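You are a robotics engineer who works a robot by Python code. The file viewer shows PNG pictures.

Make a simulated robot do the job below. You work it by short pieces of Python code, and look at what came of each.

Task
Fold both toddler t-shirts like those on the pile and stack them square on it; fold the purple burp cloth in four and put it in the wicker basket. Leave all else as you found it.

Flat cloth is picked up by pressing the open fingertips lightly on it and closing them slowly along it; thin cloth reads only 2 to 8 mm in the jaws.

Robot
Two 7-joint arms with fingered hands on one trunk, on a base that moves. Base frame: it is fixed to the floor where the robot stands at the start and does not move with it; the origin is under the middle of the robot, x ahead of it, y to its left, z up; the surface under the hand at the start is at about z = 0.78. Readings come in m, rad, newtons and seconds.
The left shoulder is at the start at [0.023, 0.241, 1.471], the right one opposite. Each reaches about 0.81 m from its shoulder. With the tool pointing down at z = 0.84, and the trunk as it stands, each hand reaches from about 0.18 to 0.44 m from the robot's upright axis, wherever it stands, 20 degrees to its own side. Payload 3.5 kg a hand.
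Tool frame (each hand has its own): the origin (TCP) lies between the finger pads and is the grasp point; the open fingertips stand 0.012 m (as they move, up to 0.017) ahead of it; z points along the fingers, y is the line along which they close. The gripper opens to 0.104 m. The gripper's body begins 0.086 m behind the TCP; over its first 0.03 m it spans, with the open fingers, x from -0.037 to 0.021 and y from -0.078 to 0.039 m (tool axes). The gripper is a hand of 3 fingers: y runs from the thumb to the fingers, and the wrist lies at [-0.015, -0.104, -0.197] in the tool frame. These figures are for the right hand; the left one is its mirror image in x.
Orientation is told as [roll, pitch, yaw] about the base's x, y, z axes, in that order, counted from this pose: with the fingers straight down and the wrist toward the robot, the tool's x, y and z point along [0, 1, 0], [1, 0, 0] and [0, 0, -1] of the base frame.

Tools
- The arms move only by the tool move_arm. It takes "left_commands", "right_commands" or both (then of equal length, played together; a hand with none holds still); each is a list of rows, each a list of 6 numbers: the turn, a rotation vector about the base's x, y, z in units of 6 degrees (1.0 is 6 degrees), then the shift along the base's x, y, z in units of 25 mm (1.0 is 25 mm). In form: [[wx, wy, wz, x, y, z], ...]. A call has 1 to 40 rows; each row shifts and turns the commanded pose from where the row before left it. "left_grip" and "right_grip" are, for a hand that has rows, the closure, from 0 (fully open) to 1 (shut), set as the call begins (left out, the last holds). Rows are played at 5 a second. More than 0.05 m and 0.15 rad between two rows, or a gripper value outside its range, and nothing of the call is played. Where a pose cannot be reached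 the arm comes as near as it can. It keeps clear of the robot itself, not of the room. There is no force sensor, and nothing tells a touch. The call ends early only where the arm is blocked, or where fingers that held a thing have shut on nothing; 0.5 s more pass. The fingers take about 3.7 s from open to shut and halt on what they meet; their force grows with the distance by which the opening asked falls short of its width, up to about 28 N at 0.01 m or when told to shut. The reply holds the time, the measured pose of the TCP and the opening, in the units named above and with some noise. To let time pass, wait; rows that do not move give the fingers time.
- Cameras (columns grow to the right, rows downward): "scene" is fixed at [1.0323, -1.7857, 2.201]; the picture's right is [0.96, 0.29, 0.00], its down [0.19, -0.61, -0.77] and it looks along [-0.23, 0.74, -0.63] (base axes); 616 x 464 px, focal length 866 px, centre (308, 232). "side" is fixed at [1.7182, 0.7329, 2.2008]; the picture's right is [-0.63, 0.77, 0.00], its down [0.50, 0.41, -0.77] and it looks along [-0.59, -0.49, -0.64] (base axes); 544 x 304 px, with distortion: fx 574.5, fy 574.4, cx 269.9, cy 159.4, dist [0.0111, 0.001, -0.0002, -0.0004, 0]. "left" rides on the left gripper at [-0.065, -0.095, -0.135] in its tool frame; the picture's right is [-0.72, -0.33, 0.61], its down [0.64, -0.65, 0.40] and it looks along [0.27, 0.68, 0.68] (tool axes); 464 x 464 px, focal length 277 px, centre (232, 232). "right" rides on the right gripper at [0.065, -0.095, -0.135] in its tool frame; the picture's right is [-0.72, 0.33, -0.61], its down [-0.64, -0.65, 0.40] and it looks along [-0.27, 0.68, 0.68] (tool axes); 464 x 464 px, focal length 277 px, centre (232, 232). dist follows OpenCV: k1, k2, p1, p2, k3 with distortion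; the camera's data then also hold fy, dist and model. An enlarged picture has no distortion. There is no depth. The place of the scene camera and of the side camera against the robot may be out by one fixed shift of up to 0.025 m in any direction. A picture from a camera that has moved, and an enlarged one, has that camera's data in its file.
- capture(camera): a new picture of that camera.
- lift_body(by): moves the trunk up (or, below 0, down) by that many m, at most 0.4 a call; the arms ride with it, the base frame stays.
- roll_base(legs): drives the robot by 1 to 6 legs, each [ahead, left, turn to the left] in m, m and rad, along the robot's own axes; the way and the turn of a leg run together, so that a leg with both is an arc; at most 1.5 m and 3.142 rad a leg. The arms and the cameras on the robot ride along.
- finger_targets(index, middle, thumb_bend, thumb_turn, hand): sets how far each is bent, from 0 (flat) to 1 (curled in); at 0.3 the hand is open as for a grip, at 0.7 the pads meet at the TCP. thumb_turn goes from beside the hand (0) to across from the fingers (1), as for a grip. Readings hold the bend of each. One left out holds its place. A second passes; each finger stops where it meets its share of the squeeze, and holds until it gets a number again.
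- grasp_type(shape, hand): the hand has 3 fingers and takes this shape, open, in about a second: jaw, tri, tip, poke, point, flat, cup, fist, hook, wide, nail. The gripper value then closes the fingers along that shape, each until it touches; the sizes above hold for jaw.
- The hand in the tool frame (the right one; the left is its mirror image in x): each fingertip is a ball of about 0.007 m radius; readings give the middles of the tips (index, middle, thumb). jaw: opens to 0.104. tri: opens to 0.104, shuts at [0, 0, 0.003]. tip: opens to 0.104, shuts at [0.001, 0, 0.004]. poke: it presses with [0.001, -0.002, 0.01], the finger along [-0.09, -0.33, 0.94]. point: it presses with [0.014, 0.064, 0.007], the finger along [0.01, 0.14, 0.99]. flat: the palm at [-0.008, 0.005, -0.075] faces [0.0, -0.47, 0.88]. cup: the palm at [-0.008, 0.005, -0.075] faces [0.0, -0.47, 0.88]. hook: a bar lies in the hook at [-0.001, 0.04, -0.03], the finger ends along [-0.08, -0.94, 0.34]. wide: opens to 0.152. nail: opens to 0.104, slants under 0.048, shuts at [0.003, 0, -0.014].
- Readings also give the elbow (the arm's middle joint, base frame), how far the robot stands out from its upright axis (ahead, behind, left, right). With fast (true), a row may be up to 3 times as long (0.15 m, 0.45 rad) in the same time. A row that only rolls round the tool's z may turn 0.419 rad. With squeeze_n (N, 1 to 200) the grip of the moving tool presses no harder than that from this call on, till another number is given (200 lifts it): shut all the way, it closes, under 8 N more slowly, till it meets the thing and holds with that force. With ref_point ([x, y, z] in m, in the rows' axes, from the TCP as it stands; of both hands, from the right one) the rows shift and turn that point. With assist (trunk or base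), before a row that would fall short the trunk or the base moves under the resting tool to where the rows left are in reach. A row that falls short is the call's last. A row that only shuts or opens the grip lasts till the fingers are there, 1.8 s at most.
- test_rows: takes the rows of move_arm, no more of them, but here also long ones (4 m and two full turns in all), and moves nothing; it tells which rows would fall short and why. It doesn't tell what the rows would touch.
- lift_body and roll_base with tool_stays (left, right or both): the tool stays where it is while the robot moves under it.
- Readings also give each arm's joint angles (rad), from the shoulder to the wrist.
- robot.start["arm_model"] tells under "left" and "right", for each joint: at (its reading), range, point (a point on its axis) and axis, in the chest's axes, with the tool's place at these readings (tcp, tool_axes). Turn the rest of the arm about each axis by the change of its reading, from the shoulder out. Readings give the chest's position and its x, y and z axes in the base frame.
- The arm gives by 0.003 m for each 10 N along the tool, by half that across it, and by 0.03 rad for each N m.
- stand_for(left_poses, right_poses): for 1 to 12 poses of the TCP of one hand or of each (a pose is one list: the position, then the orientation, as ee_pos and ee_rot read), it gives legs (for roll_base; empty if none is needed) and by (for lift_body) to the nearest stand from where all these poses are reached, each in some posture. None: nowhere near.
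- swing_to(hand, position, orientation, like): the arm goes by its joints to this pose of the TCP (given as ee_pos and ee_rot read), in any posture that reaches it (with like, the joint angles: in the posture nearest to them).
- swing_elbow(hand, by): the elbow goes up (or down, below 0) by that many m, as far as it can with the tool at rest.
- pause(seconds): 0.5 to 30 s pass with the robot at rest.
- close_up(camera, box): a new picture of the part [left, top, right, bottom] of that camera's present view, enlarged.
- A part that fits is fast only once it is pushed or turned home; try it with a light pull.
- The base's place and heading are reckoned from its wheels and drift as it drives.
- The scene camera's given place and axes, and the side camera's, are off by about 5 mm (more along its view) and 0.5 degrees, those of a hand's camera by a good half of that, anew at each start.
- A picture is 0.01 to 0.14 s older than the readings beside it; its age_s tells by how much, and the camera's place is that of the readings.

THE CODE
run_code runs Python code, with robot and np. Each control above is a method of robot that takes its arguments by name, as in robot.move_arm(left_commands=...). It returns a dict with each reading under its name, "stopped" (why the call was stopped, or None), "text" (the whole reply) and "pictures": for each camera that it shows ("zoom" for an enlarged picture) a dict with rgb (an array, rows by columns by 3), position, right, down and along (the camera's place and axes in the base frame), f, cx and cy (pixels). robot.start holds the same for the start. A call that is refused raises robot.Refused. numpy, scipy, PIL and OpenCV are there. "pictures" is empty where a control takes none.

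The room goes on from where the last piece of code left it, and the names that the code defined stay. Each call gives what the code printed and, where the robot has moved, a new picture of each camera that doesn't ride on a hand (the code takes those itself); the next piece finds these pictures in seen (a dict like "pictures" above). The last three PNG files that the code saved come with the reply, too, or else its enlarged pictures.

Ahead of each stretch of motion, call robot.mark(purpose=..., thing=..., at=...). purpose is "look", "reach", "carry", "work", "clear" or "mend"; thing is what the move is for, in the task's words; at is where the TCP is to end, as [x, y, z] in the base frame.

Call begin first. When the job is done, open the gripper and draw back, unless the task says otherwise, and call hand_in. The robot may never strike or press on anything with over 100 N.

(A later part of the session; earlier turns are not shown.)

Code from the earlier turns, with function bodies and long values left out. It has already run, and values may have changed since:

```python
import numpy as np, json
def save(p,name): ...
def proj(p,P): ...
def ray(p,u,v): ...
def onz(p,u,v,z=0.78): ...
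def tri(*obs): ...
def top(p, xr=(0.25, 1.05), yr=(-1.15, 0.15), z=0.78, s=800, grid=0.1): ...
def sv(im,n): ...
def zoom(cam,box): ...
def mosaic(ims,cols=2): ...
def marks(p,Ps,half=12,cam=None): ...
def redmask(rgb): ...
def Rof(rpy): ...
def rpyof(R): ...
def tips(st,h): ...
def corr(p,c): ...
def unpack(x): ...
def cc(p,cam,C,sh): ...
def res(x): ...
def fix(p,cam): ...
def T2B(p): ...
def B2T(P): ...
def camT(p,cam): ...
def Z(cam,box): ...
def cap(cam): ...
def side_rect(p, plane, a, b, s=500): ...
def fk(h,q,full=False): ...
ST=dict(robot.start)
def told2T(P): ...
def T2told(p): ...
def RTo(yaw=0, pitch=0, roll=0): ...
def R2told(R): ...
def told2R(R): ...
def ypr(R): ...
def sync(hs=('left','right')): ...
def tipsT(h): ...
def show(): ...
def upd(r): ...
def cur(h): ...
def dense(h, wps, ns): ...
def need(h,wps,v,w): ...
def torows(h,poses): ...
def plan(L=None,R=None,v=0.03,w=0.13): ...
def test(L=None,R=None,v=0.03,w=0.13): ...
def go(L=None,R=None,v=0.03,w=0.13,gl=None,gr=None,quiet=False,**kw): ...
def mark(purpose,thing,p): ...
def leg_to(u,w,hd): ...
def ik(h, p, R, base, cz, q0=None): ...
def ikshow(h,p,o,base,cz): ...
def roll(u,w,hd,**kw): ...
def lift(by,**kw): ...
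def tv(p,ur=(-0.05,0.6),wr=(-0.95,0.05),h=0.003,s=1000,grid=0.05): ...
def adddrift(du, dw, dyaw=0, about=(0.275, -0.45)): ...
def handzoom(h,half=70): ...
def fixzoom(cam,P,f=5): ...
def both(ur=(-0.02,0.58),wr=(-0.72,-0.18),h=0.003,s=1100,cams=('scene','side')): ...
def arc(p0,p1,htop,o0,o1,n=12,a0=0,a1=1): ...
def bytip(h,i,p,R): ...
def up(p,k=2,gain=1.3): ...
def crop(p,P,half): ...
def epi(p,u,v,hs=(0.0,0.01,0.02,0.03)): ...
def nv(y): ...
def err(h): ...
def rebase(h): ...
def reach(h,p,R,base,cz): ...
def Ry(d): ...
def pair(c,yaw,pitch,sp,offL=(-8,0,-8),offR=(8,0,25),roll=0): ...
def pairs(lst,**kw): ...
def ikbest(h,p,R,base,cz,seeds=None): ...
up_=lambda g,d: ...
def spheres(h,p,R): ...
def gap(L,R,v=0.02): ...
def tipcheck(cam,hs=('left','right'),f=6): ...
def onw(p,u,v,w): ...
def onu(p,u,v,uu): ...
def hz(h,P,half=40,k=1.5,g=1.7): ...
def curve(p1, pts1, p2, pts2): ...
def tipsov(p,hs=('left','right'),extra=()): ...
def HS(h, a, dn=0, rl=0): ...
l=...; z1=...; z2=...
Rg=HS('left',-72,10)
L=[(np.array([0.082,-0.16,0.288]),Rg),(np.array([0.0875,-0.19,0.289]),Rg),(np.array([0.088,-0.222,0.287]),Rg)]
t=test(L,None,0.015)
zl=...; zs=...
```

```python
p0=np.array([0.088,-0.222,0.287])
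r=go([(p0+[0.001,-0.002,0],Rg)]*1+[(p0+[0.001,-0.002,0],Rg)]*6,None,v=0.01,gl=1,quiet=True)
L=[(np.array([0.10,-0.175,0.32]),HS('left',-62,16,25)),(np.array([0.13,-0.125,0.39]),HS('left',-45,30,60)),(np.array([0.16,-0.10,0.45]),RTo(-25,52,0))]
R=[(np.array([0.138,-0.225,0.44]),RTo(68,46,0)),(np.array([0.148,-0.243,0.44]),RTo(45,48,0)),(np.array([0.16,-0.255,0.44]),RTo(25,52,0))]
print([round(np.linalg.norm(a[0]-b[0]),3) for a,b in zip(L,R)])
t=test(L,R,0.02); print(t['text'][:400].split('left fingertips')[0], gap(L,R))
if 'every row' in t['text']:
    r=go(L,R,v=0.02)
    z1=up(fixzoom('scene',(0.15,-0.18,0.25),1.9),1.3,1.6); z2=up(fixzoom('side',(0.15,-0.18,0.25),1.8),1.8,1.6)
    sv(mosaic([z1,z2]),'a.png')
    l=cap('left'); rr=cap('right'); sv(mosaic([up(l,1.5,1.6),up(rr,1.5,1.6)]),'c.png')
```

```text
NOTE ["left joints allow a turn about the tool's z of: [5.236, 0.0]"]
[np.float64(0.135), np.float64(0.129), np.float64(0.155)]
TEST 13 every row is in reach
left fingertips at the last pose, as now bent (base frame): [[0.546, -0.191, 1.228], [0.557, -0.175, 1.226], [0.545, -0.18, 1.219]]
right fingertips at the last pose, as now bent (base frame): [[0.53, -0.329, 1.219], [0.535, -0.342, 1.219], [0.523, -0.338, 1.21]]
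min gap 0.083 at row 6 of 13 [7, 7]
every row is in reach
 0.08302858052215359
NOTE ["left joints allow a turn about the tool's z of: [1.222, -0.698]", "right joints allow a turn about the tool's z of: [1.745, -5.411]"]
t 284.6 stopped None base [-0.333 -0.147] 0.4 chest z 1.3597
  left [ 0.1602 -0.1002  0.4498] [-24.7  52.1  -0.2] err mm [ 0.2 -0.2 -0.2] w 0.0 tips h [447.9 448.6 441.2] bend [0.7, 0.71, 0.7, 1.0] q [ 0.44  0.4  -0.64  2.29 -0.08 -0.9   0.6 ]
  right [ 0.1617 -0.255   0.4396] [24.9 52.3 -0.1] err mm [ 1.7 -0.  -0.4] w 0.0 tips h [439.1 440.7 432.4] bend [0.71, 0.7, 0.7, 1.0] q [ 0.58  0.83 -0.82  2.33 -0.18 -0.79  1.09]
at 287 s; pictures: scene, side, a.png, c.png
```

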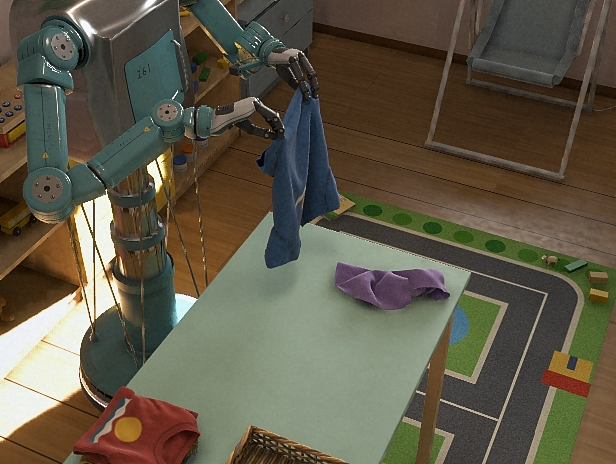

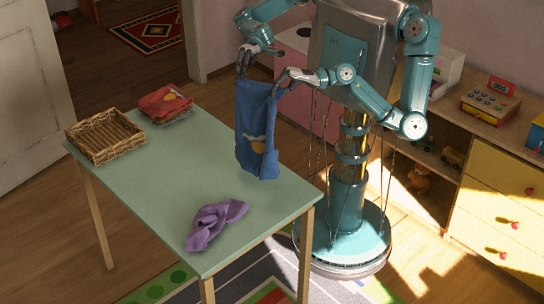

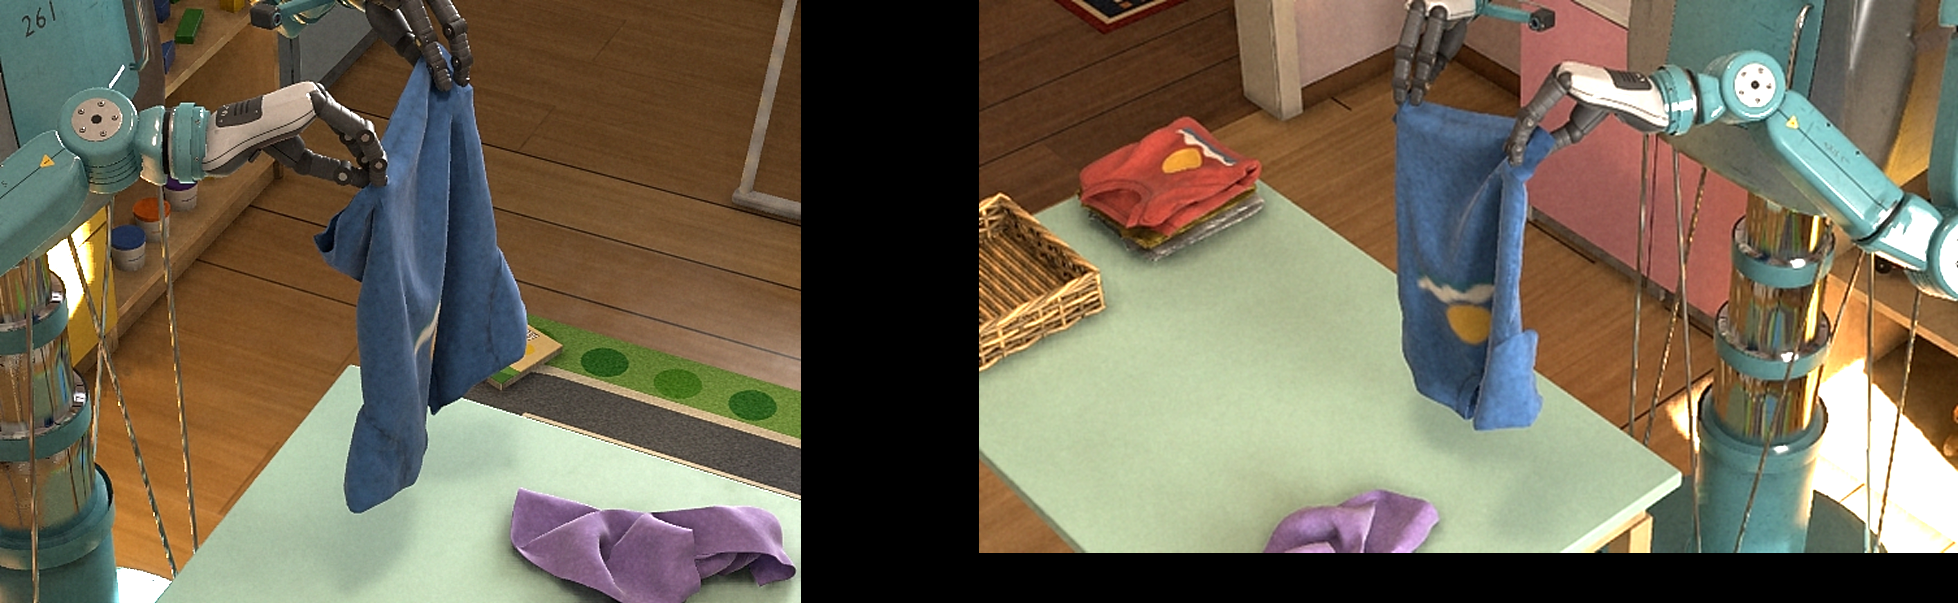

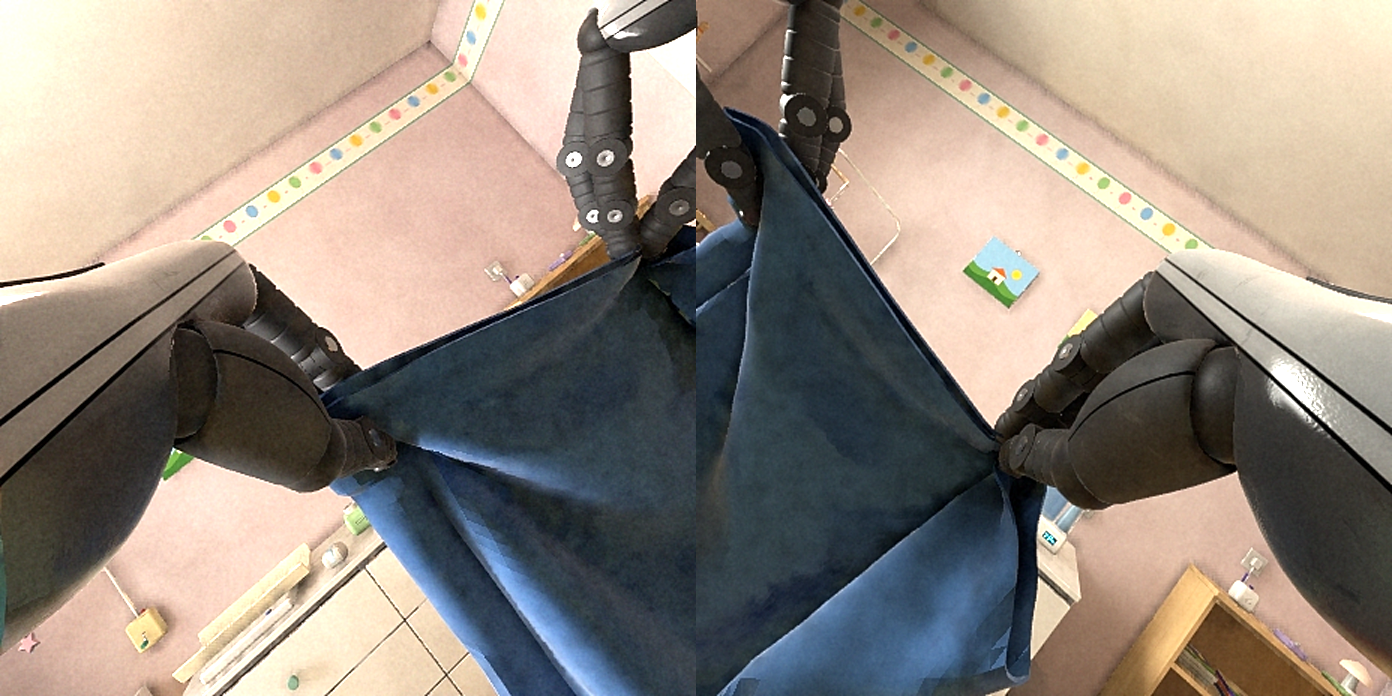

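```python
mark('mend','blue toddler t-shirt',(0.08,-0.27,0.25))
PL=np.array([0.16,-0.115,0.485]); RLh=RTo(-40,40,0)
L=[(np.array([0.16,-0.108,0.47]),RTo(-33,46,0)),(PL,RLh)]
R=[(np.array([0.155,-0.23,0.395]),HS('right',35,32,70)),(np.array([0.145,-0.185,0.355]),HS('right',50,25,40))]
print([round(np.linalg.norm(a[0]-b[0]),3) for a,b in zip(L,R)], HS('right',25,38,90).round(2), RTo(25,52,0).round(2))
R2=[(np.array([0.125,-0.215,0.35]),HS('right',52,24,35)),(np.array([0.08,-0.27,0.26]),HS('right',68,12,0))]
t=test(L+[L[-1]]*2,R+R2,0.02); print(t['text'][:400].split('left fingertips')[0], gap(L,R))
```

```text
[np.float64(0.143), np.float64(0.148)] [[-0.42  0.56  0.71]
 [ 0.91  0.26  0.33]
 [ 0.    0.79 -0.62]] [[-0.42  0.56  0.71]
 [ 0.91  0.26  0.33]
 [ 0.    0.79 -0.62]]
TEST 15 every row is in reach
left fingertips at the last pose, as now bent (base frame): [[0.541, -0.204, 1.261], [0.556, -0.193, 1.261], [0.543, -0.193, 1.256]]
right fingertips at the last pose, as now bent (base frame): [[0.446, -0.336, 1.044], [0.45, -0.339, 1.029], [0.44, -0.334, 1.036]]
min gap 0.097 at row 3 of 7 [7, 6]
every row is in reach
 0.09690877875860593
at 288 s; pictures: scene, side
```

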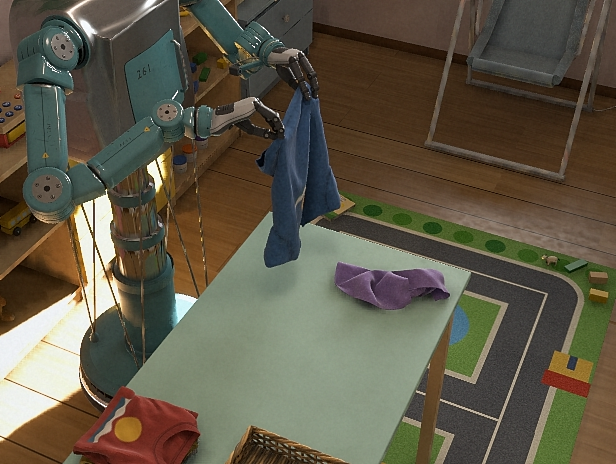

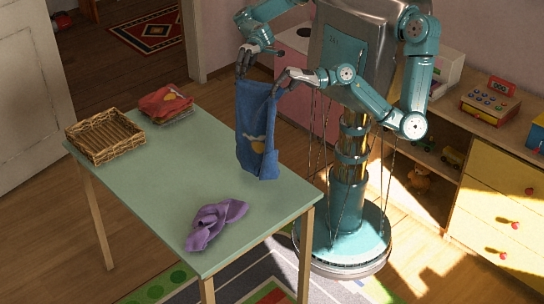

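```python
r=go(L,R,v=0.02,quiet=True)
r=go(None,[(R[-1][0]+[-0.003,-0.004,0],R[-1][1])]+R2,v=[0.005,0.01,0.025],gr=0.63)
z1=up(fixzoom('scene',(0.15,-0.14,0.25),1.9),1.3,1.8); z2=up(fixzoom('side',(0.15,-0.14,0.25),1.8),1.8,1.6)
sv(mosaic([z1,z2]),'a.png')
l=cap('left'); rr=cap('right'); l=up(l,1.5,1.6); rr=up(rr,1.5,1.9); sv(mosaic([l,rr]),'c.png')
```

```text
NOTE ["left joints allow a turn about the tool's z of: [3.84, -1.396]", "right joints allow a turn about the tool's z of: [0.873, -5.061]"]
NOTE ["right joints allow a turn about the tool's z of: [3.316, -6.283]"]
t 292.2 stopped None base [-0.333 -0.147] 0.4 chest z 1.359
  left [ 0.1606 -0.1152  0.4847] [-39.7  40.1  -0.2] err mm [ 0.6 -0.2 -0.3] w 0.0 tips h [482.1 482.3 476.7] bend [0.7, 0.71, 0.7, 1.0] q [ 0.82  0.52 -0.67  2.2   0.57 -1.02  0.46]
  right [ 0.0811 -0.2703  0.2594] [-22.3  -0.1  78.1] err mm [ 1.1 -0.3 -0.6] w 0.0386 tips h [264.2 247.1 259. ] bend [0.55, 0.55, 0.55, 1.0] q [-0.2   0.62 -0.41  2.02 -0.07 -0.12  1.96]
at 293 s; pictures: scene, side, a.png, c.png
```

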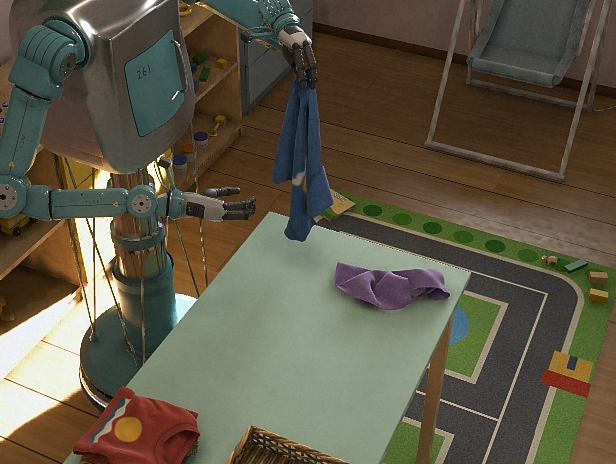

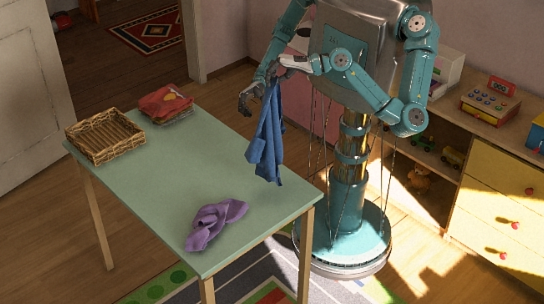

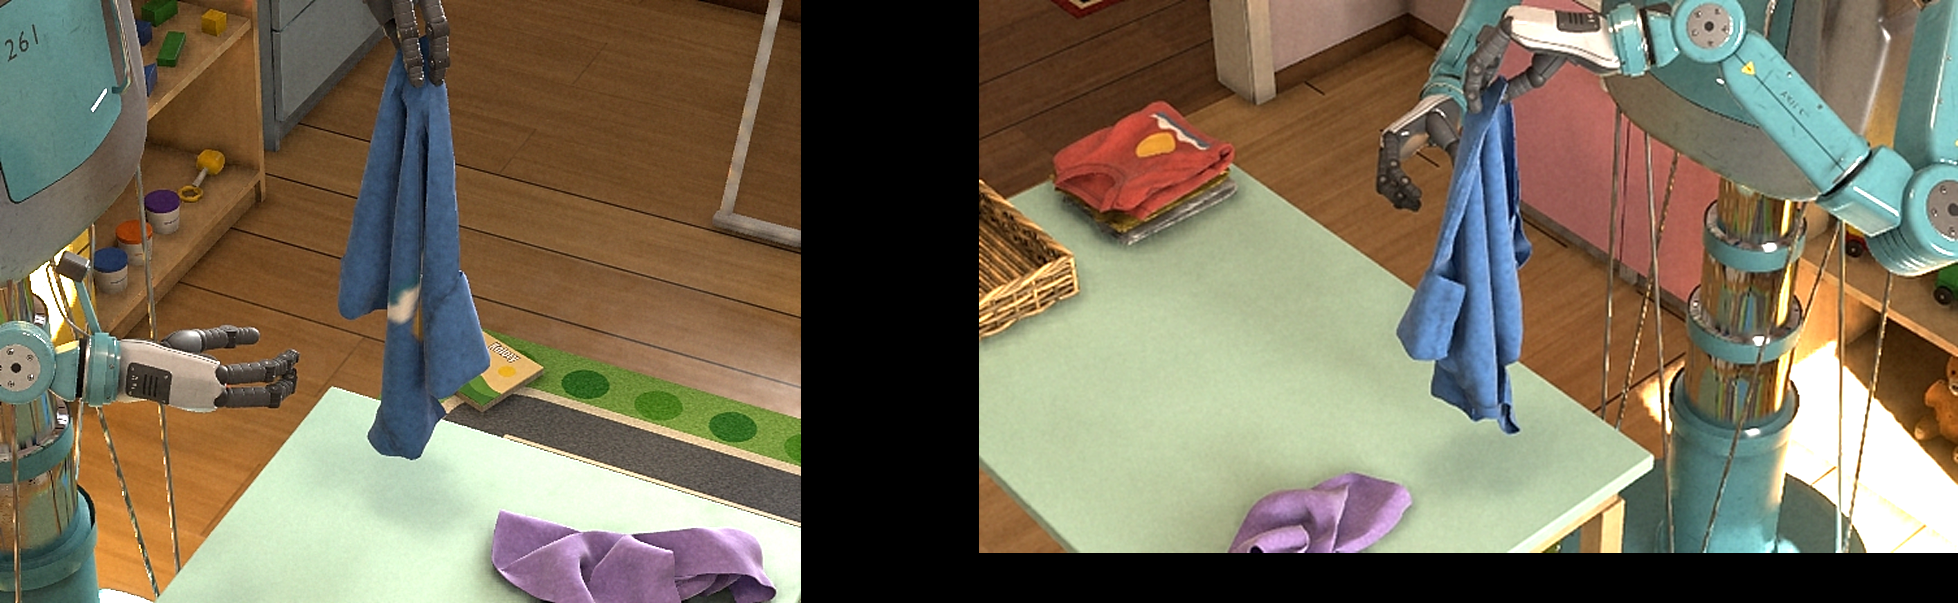

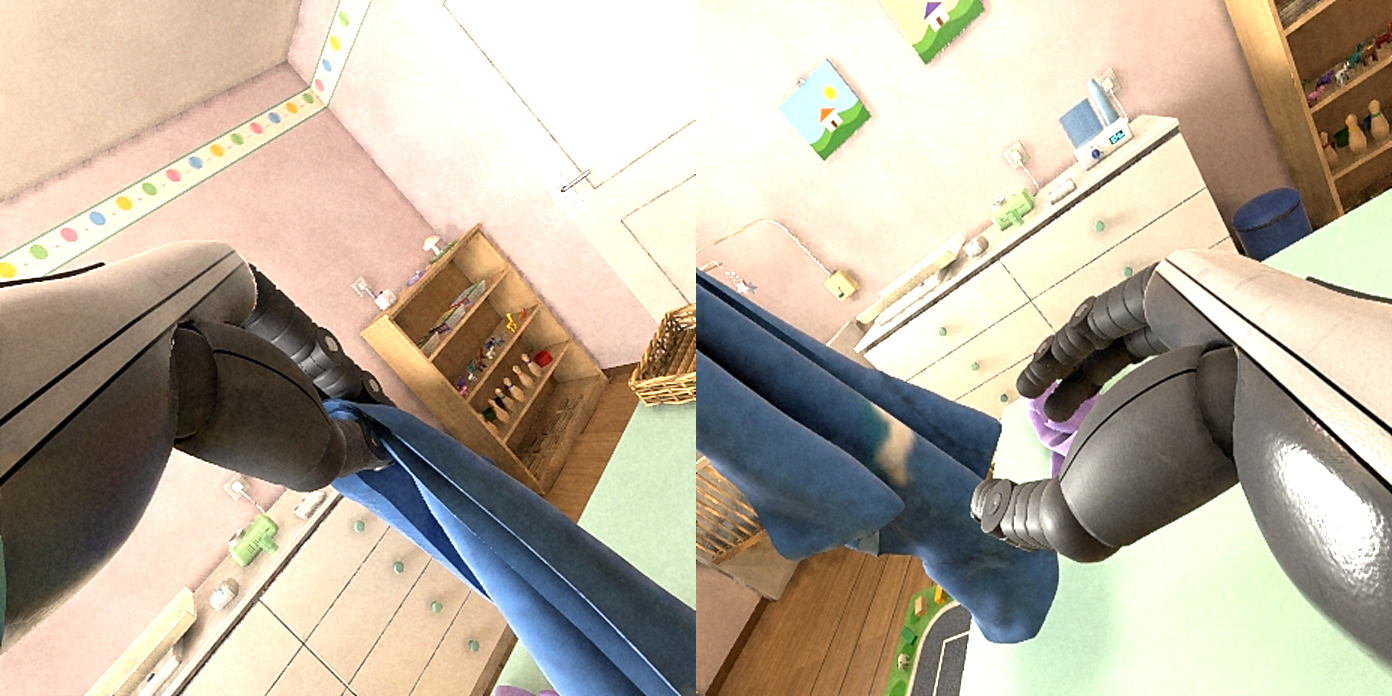

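```python
zr=up(Z('right',[0,230,170,400]),1.5,2.3); z1=up(fixzoom('scene',(0.12,-0.13,0.27),6),1.4,2.0); z2=up(fixzoom('side',(0.12,-0.13,0.28),5),2,1.7)
zl=up(Z('left',[284,284,464,464]),1.5,2.3)
sv(mosaic([zr,zl]),'a.png'); sv(z1['rgb'],'b.png'); sv(z2['rgb'],'c.png')
```

```text
at 293 s; pictures: a.png, b.png, c.png
```

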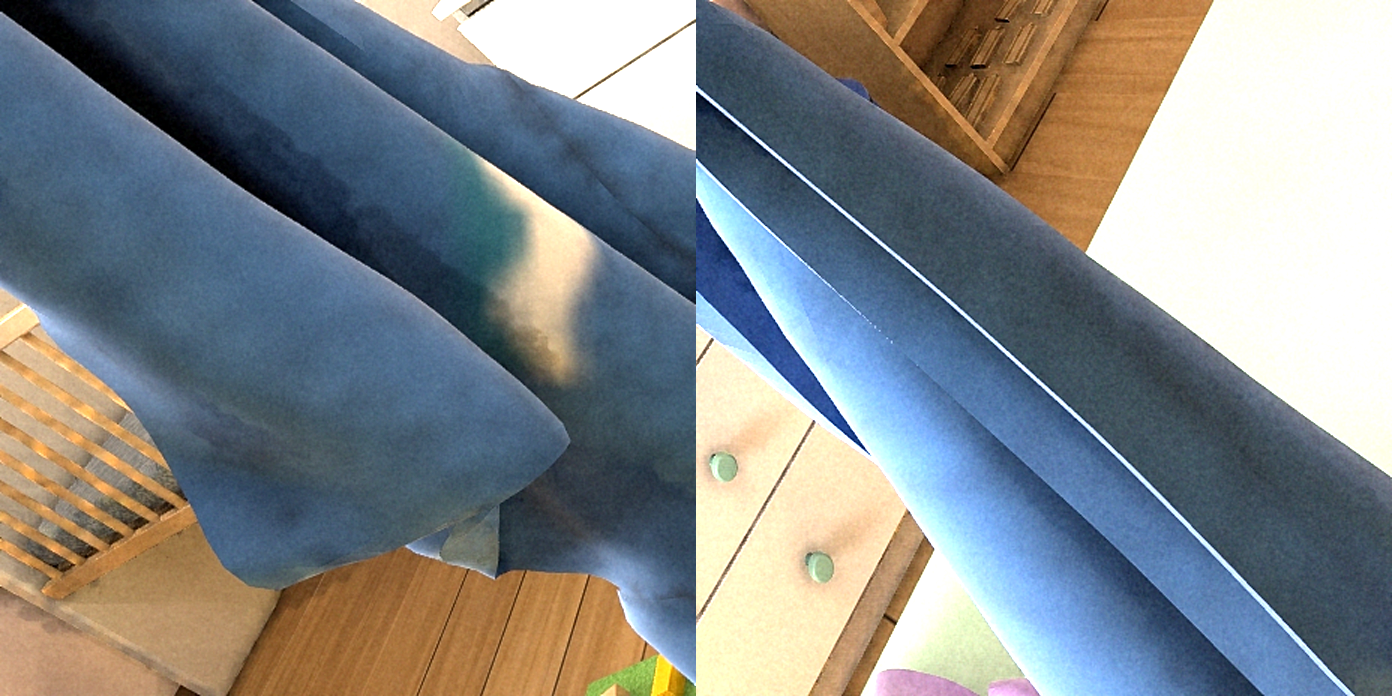

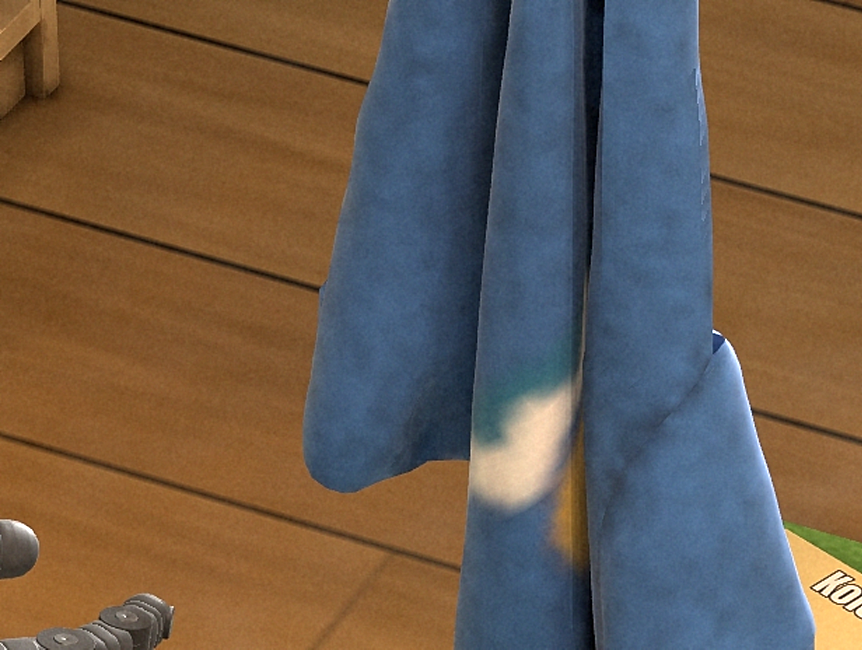

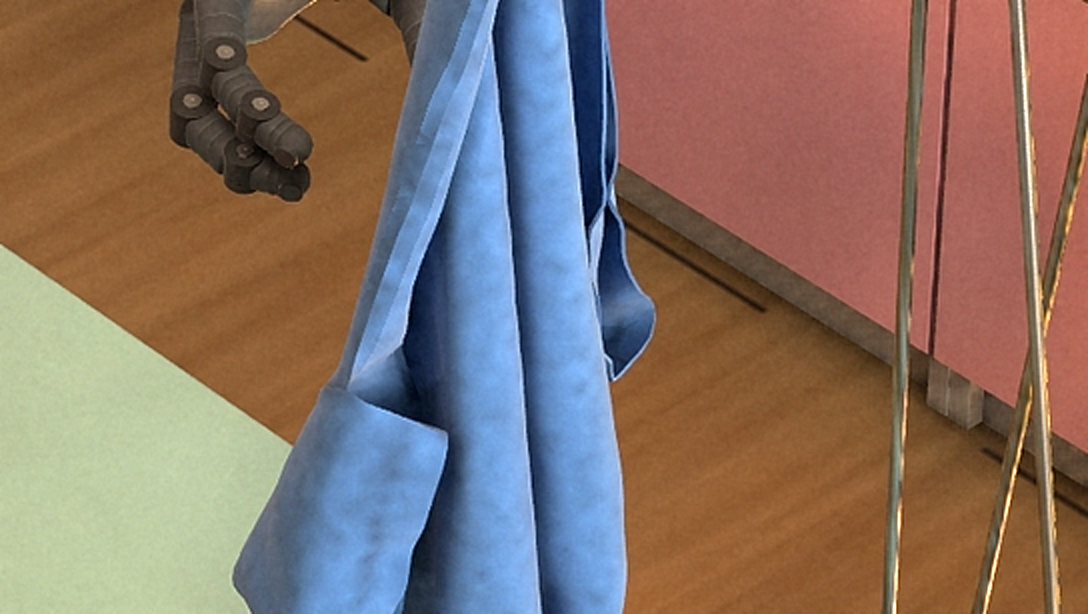

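```python
print('fold',tri((zr,569,440),(z1,325,487)))
print('corner a',tri((zr,255,586),(z2,655,322)), tri((zr,255,586),(z2,618,380)))
curve(zr,[(30,310),(130,405),(180,490),(215,550),(255,586),(330,570),(400,547)],z2,[(603,0),(617,120),(614,195),(625,250),(635,285),(655,305),(652,335),(618,380),(607,350),(597,280),(607,205)])
print('scene sil'); curve(zr,[(400,547),(480,510),(569,440),(410,295),(200,165)],z1,[(470,460),(425,462),(345,492),(310,475),(303,430),(322,290),(358,125),(388,0)])
print('print',tri((zr,565,385),(z1,515,510)), tri((zr,445,140),(z1,475,400)))
```

```text
fold (array([ 0.10481093, -0.16998615,  0.23866939]), [np.float64(0.0006666609763038113), np.float64(0.0006666609763037526)])
corner a (array([ 0.07998212, -0.12028243,  0.26102917]), [np.float64(0.00021257933111591454), np.float64(0.00021257933111604264)]) (array([ 0.09522205, -0.11015172,  0.25319947]), [np.float64(0.008792787430115127), np.float64(0.008792787430115205)])
(30, 310) [ 0.1332 -0.0682  0.3166] 0.0 223 400
(130, 405) [ 0.092  -0.1249  0.3   ] 0.0 109 400
(180, 490) [ 0.0958 -0.1055  0.2782] 0.0 219 400
(215, 550) [ 0.0827 -0.118   0.2704] 0.0 201 400
(255, 586) [ 0.0784 -0.1227  0.2621] 0.0 212 400
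(330, 570) [ 0.0638 -0.1625  0.2683] 0.0 386 400
(400, 547) [ 0.0897 -0.1349  0.2458] 0.0012 319 400
scene sil
(400, 547) [ 0.0861 -0.1426  0.2488] 0.0002 172 280
(480, 510) [ 0.0912 -0.1565  0.2443] 0.0001 159 280
(569, 440) [ 0.1045 -0.1699  0.2394] 0.0 103 280
(410, 295) [ 0.1042 -0.1746  0.2844] 0.0001 180 280
(200, 165) [ 0.1074 -0.1643  0.3247] 0.0002 217 280
print (array([ 0.14703092, -0.13569374,  0.22238912]), [np.float64(0.0015665448119264156), np.float64(0.0015665448119265152)]) (array([ 0.15049342, -0.16853856,  0.28728162]), [np.float64(0.005482166817395369), np.float64(0.005482166817395367)])
at 293 s; pictures: none, as the robot has not moved
```

```python
for PL2,yl,pl_,a,dn in [((0.165,-0.13,0.487),25,40,3,15),((0.165,-0.10,0.487),28,35,0,15),((0.165,-0.15,0.487),20,40,5,20)]:
    PL2=np.array(PL2); c=PL2+[-0.032,-0.068,-0.215]
    L=[((PL+PL2)/2,RTo((yl-40)/2,40,0)),(PL2,RTo(yl,pl_,0)),(PL2,RTo(yl,pl_,0))]
    R=[(np.array([0.06,-0.26,0.27]),HS('right',36,14)),(c+[-0.055,-0.005,0.01],HS('right',a,dn)),(c+[0.028,0,0],HS('right',a,dn))]
    t=test(L,R,0.02); print(t['text'][:400].split('left fingertips')[0], gap(L,R))
```

```text
TEST 15 right hand would fall short: row 8 (row 8: the arm would meet the robot's body; short by 0.006 m and 0.052 rad; another posture of the arm reaches the last pose; with assist the robot looks for a place from which the rows are in reach)
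left fingertips at the last pose, as now bent (base frame): [[0.552, -0.219, 1.263], [0.549, -0.201, 1.263], [0.543, -0.212, 1.258]]
right fingertips at the last pose, as now bent (base frame): [[0.538, -0.307, 1.056], [0.534, -0.305, 1.039], [0.54, -0.252, 1.05]]
min gap 0.114 at row 14 of 15 [9, 0]
right hand would fall short: row 8 (row 8: the arm would meet the robot's body; short by 0.006 m and 0.052 rad; another posture of the arm reaches the last pose; with assist the robot looks for a place from which the rows are in reach)
 0.11420183510600682
TEST 15 right hand would fall short: row 8 (row 8: the arm would meet the robot's body; short by 0.018 m and 0.122 rad; another posture of the arm reaches the last pose; with assist the robot looks for a place from which the rows are in reach)
left fingertips at the last pose, as now bent (base frame): [[0.557, -0.189, 1.263], [0.552, -0.171, 1.263], [0.546, -0.183, 1.259]]
right fingertips at the last pose, as now bent (base frame): [[0.541, -0.277, 1.056], [0.536, -0.276, 1.039], [0.546, -0.222, 1.05]]
min gap 0.119 at row 14 of 15 [8, 0]
right hand would fall short: row 8 (row 8: the arm would meet the robot's body; short by 0.018 m and 0.122 rad; another posture of the arm reaches the last pose; with assist the robot looks for a place from which the rows are in reach)
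 0.11887759567019135
TEST 15 right hand would fall short: row 9 (row 9: the arm would meet the robot's body; short by 0.008 m and 0.105 rad; another posture of the arm reaches the last pose; with assist the robot looks for a place from which the rows are in reach)
left fingertips at the last pose, as now bent (base frame): [[0.549, -0.238, 1.263], [0.547, -0.22, 1.263], [0.54, -0.231, 1.258]]
right fingertips at the last pose, as now bent (base frame): [[0.536, -0.327, 1.055], [0.531, -0.325, 1.039], [0.536, -0.272, 1.05]]
min gap 0.100 at row 14 of 15 [9, 0]
right hand would fall short: row 9 (row 9: the arm would meet the robot's body; short by 0.008 m and 0.105 rad; another posture of the arm reaches the last pose; with assist the robot looks for a place from which the rows are in reach)
 0.09991010072704265
at 293 s; pictures: scene, side
```

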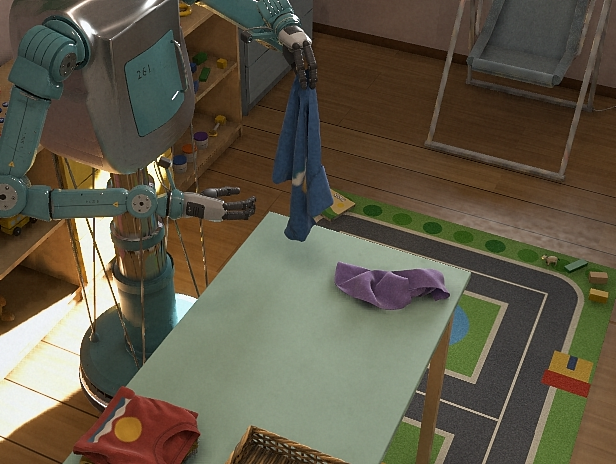

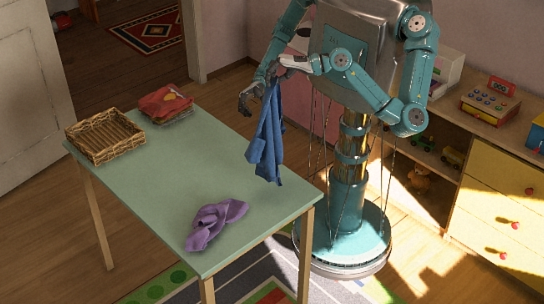

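```python
for PL2,yl,pl_,a,dn in [((0.20,-0.13,0.51),33,40,10,12),((0.20,-0.14,0.51),28,40,8,12)]:
    PL2=np.array(PL2); c=PL2+[-0.025,-0.071,-0.215]
    L=[((PL+PL2)/2,RTo((yl-40)/2,40,0)),(PL2,RTo(yl,pl_,0)),(PL2,RTo(yl,pl_,0))]
    R=[(np.array([0.09,-0.255,0.285]),HS('right',40,14)),(c+[-0.055,-0.01,0.008],HS('right',a,dn)),(c+[0.028,0,0],HS('right',a,dn))]
    t=test(L,R,0.02); print(t['text'][:400].split('left fingertips')[0], gap(L,R))
    if 'every row' in t['text']:
        r=go(L[:2],R[:2],v=0.02,w=0.10)
        zr=up(Z('right',[30,180,260,410]),2,2.0); sv(zr['rgb'],'a.png')
        z1=up(fixzoom('scene',c,6),1.3,2.0); z2=up(fixzoom('side',c,5),1.6,1.7)
        sv(mosaic([z1,z2]),'b.png')
        break
```

```text
TEST 15 right hand would fall short: row 10 (row 10: the arm would meet the robot's body; short by 0.003 m and 0.035 rad; another posture of the arm reaches the last pose; with assist the robot looks for a place from which the rows are in reach)
left fingertips at the last pose, as now bent (base frame): [[0.588, -0.222, 1.286], [0.582, -0.205, 1.286], [0.578, -0.217, 1.281]]
right fingertips at the last pose, as now bent (base frame): [[0.582, -0.315, 1.079], [0.579, -0.314, 1.062], [0.578, -0.26, 1.073]]
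min gap 0.121 at row 14 of 15 [9, 0]
right hand would fall short: row 10 (row 10: the arm would meet the robot's body; short by 0.003 m and 0.035 rad; another posture of the arm reaches the last pose; with assist the robot looks for a place from which the rows are in reach)
 0.12136113386511116
TEST 15 right hand would fall short: row 10 (row 10: the arm would meet the robot's body; short by 0.003 m and 0.035 rad; another posture of the arm reaches the last pose; with assist the robot looks for a place from which the rows are in reach)
left fingertips at the last pose, as now bent (base frame): [[0.586, -0.233, 1.286], [0.581, -0.215, 1.286], [0.576, -0.227, 1.281]]
right fingertips at the last pose, as now bent (base frame): [[0.58, -0.325, 1.079], [0.576, -0.324, 1.062], [0.577, -0.27, 1.073]]
min gap 0.119 at row 14 of 15 [9, 0]
right hand would fall short: row 10 (row 10: the arm would meet the robot's body; short by 0.003 m and 0.035 rad; another posture of the arm reaches the last pose; with assist the robot looks for a place from which the rows are in reach)
 0.1187541666070879
at 293 s; pictures: scene, side
```

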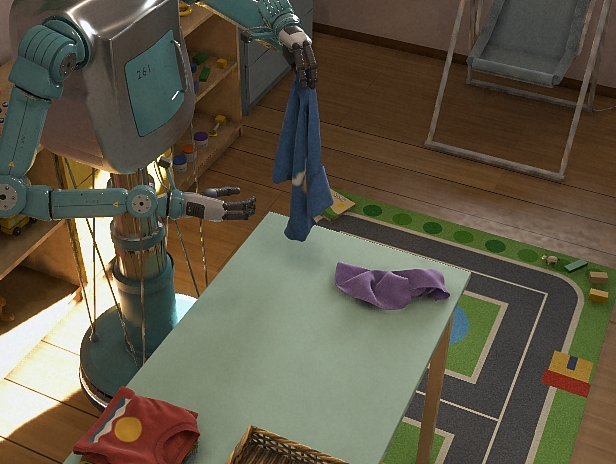

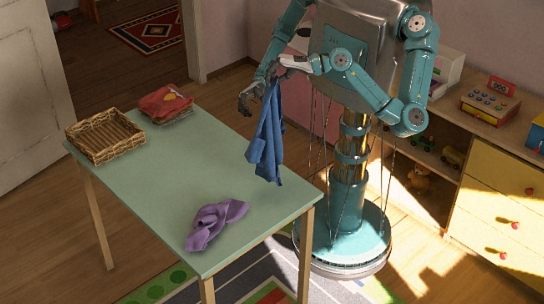

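```python
for PL2,yl,pl_,a,dn in [((0.21,-0.15,0.51),32,40,12,12),((0.22,-0.16,0.51),30,40,12,12),((0.23,-0.16,0.51),35,40,15,12)]:
    PL2=np.array(PL2); c=PL2+[-0.025,-0.071,-0.215]
    L=[((PL+PL2)/2,RTo((yl-40)/2,40,0)),(PL2,RTo(yl,pl_,0)),(PL2,RTo(yl,pl_,0))]
    R=[(np.array([0.10,-0.265,0.285]),HS('right',44,14)),(c+[-0.05,-0.014,0.008],HS('right',a+8,dn)),(c+[0.028,0,0],HS('right',a,dn))]
    t=test(L,R,0.02); print(t['text'][:400].split('left fingertips')[0], gap(L,R))
    if 'every row' in t['text']:
        r=go(L[:2],R[:2],v=0.02,w=0.10)
        zr=up(Z('right',[30,180,260,410]),2,2.0); sv(zr['rgb'],'a.png')
        z1=up(fixzoom('scene',c,6),1.3,2.0); z2=up(fixzoom('side',c,5),1.6,1.7)
        sv(mosaic([z1,z2]),'b.png')
        break
```

```text
TEST 14 every row is in reach
left fingertips at the last pose, as now bent (base frame): [[0.595, -0.244, 1.286], [0.589, -0.227, 1.286], [0.585, -0.239, 1.281]]
right fingertips at the last pose, as now bent (base frame): [[0.59, -0.336, 1.079], [0.587, -0.335, 1.062], [0.584, -0.281, 1.073]]
min gap 0.121 at row 13 of 14 [9, 0]
every row is in reach
 0.12053870422049126
NOTE ["left joints allow a turn about the tool's z of: [3.142, -0.175]", "right joints allow a turn about the tool's z of: [0.0, -6.283]"]
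t 296.6 stopped None base [-0.333 -0.147] 0.4 chest z 1.3591
  left [ 0.2106 -0.1511  0.5094] [32.2 40.  -0.1] err mm [ 0.6 -1.1 -0.6] w 0.0 tips h [506.8 507.  501.5] bend [0.7, 0.71, 0.7, 1.0] q [ 1.12 -0.28 -1.    1.46 -0.65 -2.01  1.05]
  right [ 0.1358 -0.2342  0.3031] [-70.1  -0.2  77.9] err mm [0.8 0.8 0.1] w 0.0386 tips h [307.9 290.7 302.7] bend [0.55, 0.55, 0.55, 1.0] q [-0.05  0.02 -0.68  1.94 -1.24 -1.08  2.58]
at 298 s; pictures: scene, side, a.png, b.png
```

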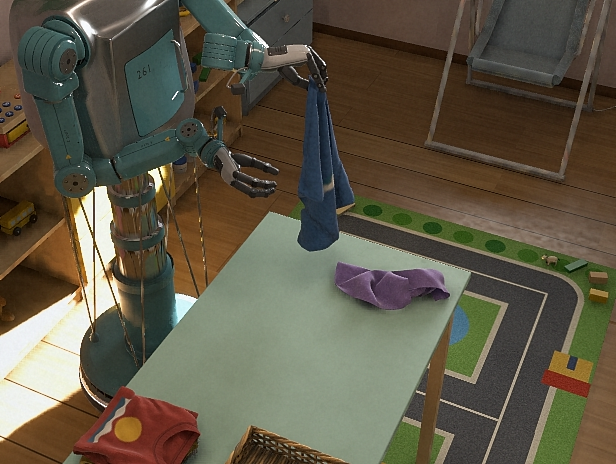

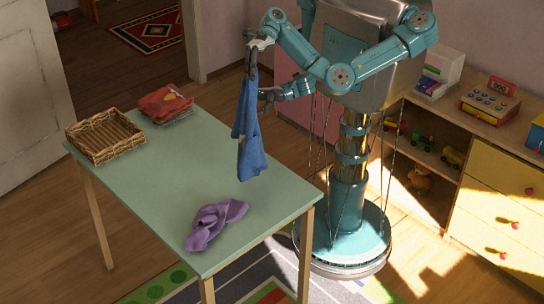

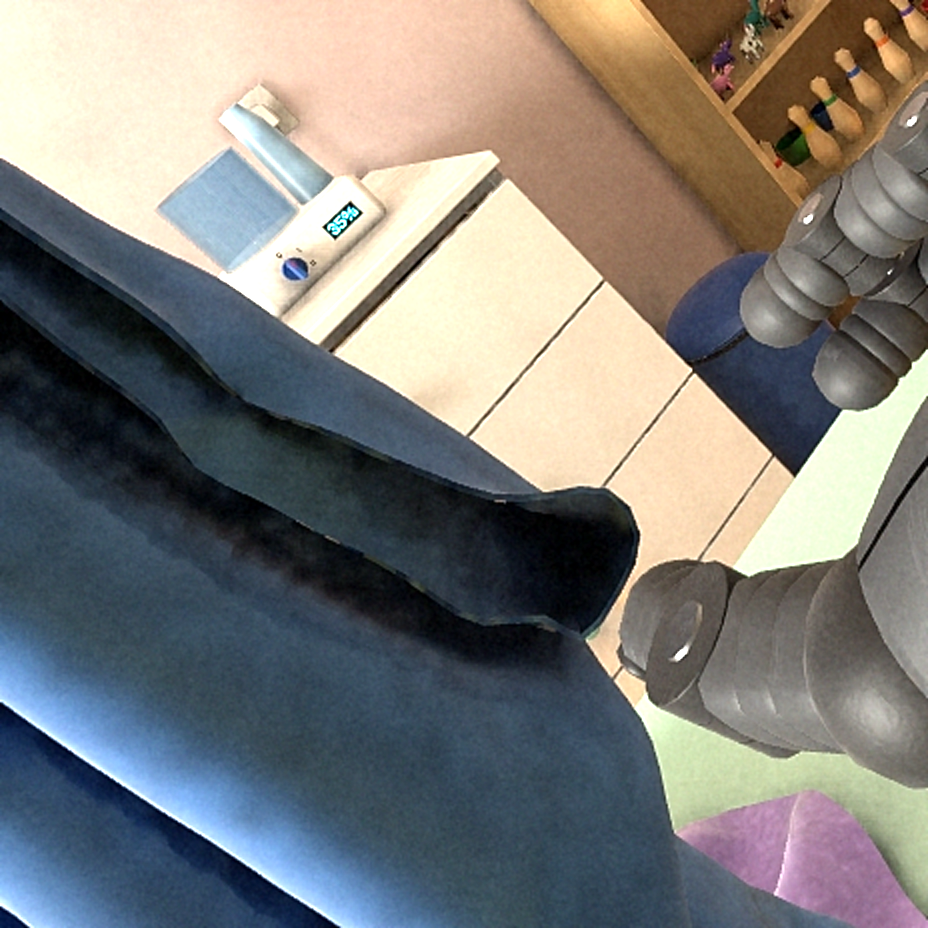

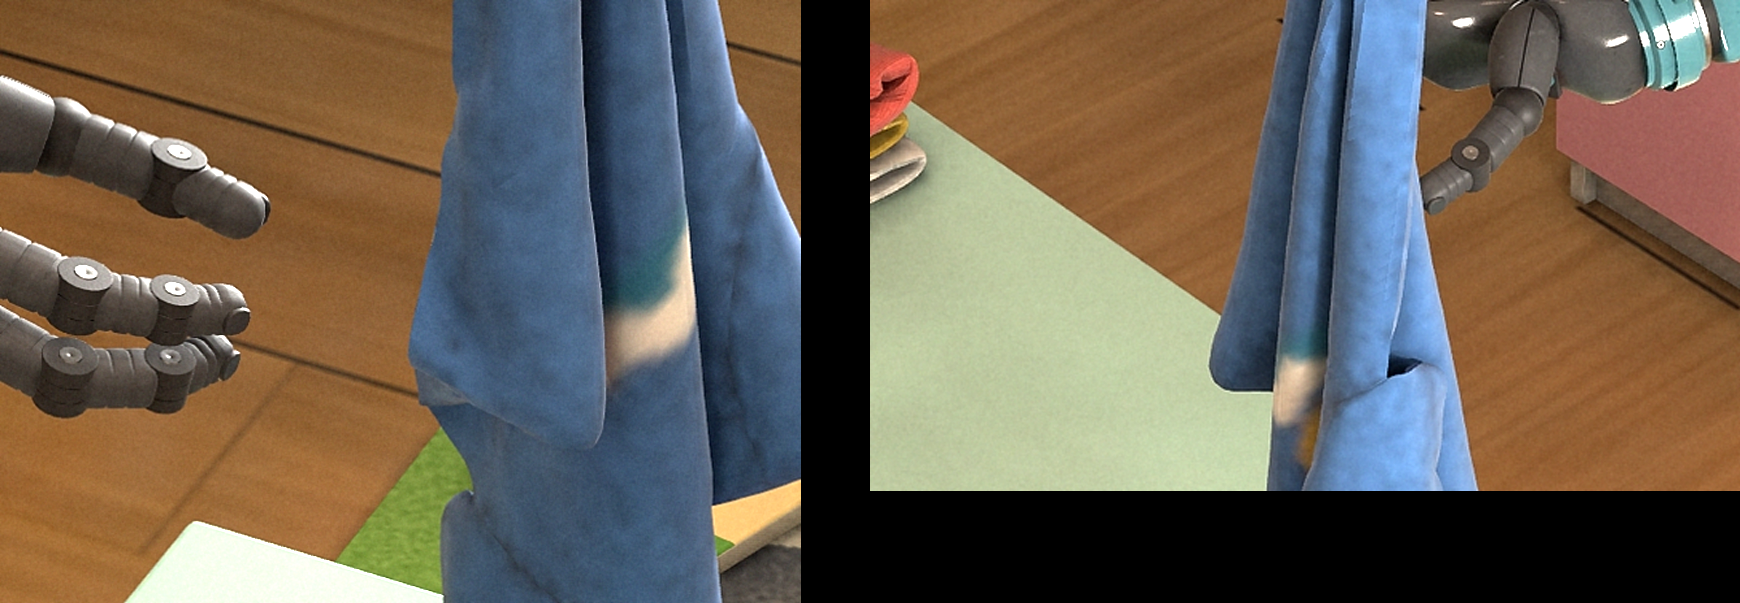

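```python
print('outer corner',tri((zr,610,492),(z1,410,357)),tri((zr,637,535),(z1,413,368)))
print('seam corner',tri((zr,583,634),(z1,420,403)))
print('fold',tri((z1,597,445),(z2,1215-870,378)))
sil=[(453,0),(453,80),(459,95),(455,125),(444,150),(440,215),(425,270),(410,340),(412,365),(420,403)]
print('outer'); curve(zr,[(240,398),(370,455),(500,497),(575,487),(610,492),(637,535)],z1,sil)
print('inner'); curve(zr,[(195,462),(340,543),(475,620),(540,620),(583,634)],z1,sil)
print('cone',tri((zr,676,833),(z1,470,490)))
```

```text
outer corner (array([ 0.19192164, -0.22593386,  0.28656013]), [np.float64(0.0039773571984800474), np.float64(0.0039773571984801)]) (array([ 0.19006358, -0.22214958,  0.27826422]), [np.float64(0.0026137835645736684), np.float64(0.002613783564573527)])
seam corner (array([ 0.19223291, -0.20891666,  0.2660071 ]), [np.float64(0.01140305525084544), np.float64(0.011403055250845444)])
fold (array([ 0.24190919, -0.21436804,  0.26008908]), [np.float64(0.00012930370213160749), np.float64(0.00012930370213152384)])
outer
(240, 398) [ 0.1894 -0.1951  0.3522] 0.0 78 360
(370, 455) [ 0.1872 -0.2007  0.3313] 0.0 169 360
(500, 497) [ 0.1875 -0.2088  0.3087] 0.0001 222 360
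(575, 487) [ 0.1884 -0.2188  0.298 ] 0.0 255 360
(610, 492) [ 0.1884 -0.2223  0.2916] 0.0 269 360
(637, 535) [ 0.186  -0.2196  0.2828] 0.0001 279 360
inner
(195, 462) [ 0.1827 -0.1846  0.3516] 0.0001 35 360
(340, 543) [ 0.1817 -0.1879  0.3271] 0.0 157 360
(475, 620) [ 0.1806 -0.1913  0.3008] 0.0001 211 360
(540, 620) [ 0.1803 -0.1975  0.2913] 0.0 238 360
(583, 634) [ 0.1797 -0.2002  0.2831] 0.0001 255 360
cone (array([ 0.19721234, -0.18936721,  0.21931668]), [np.float64(0.00835024930294263), np.float64(0.00835024930294258)])
at 298 s; pictures: none, as the robot has not moved
```

```python
mark('mend','blue toddler t-shirt',(0.212,-0.209,0.288))
Rg=HS('right',12,10)
R=[(np.array([0.165,-0.213,0.291]),HS('right',17,11)),(np.array([0.188,-0.21,0.289]),Rg),(np.array([0.212,-0.209,0.288]),Rg)]
t=test(None,R,0.012); print(t['text'][:400].split('right fingertips')[0])
if 'every row' in t['text']:
    r=go(None,R,v=[0.014,0.011,0.011],gr=0.56)
    zr=hz('right',told2T(ST['right_ee_pos']),85,1.5,2.0); z1=up(fixzoom('scene',(0.2,-0.21,0.29),6),1.5,1.9)
    sv(mosaic([zr,z1]),'a.png')
```

```text
TEST 9 every row is in reach
right fingertips at the last pose, as now bent (base frame): [[0.59, -0.324, 1.072], [0.587, -0.323, 1.056], [0.584, -0.27, 1.067]]
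every row is in reach

NOTE ["right joints allow a turn about the tool's z of: [0.349, -2.967]"]
t 300.4 stopped None base [-0.333 -0.147] 0.4 chest z 1.3594
  left [ 0.2106 -0.151   0.5095] [32.  40.1 -0.2] err mm [ 0.6 -1.  -0.5] w 0.0 tips h [506.9 507.1 501.5] bend [0.7, 0.71, 0.7, 1.0] q [ 1.12 -0.27 -1.    1.46 -0.65 -2.01  1.05]
  right [ 0.2132 -0.2091  0.2882] [-78.1  -0.3  80. ] err mm [ 1.2 -0.1  0.2] w 0.0447 tips h [294.1 275.7 287.7] bend [0.53, 0.52, 0.53, 1.0] q [ 0.35 -0.03 -0.86  1.48 -1.18 -1.34  2.87]
at 301 s; pictures: scene, side, a.png
```

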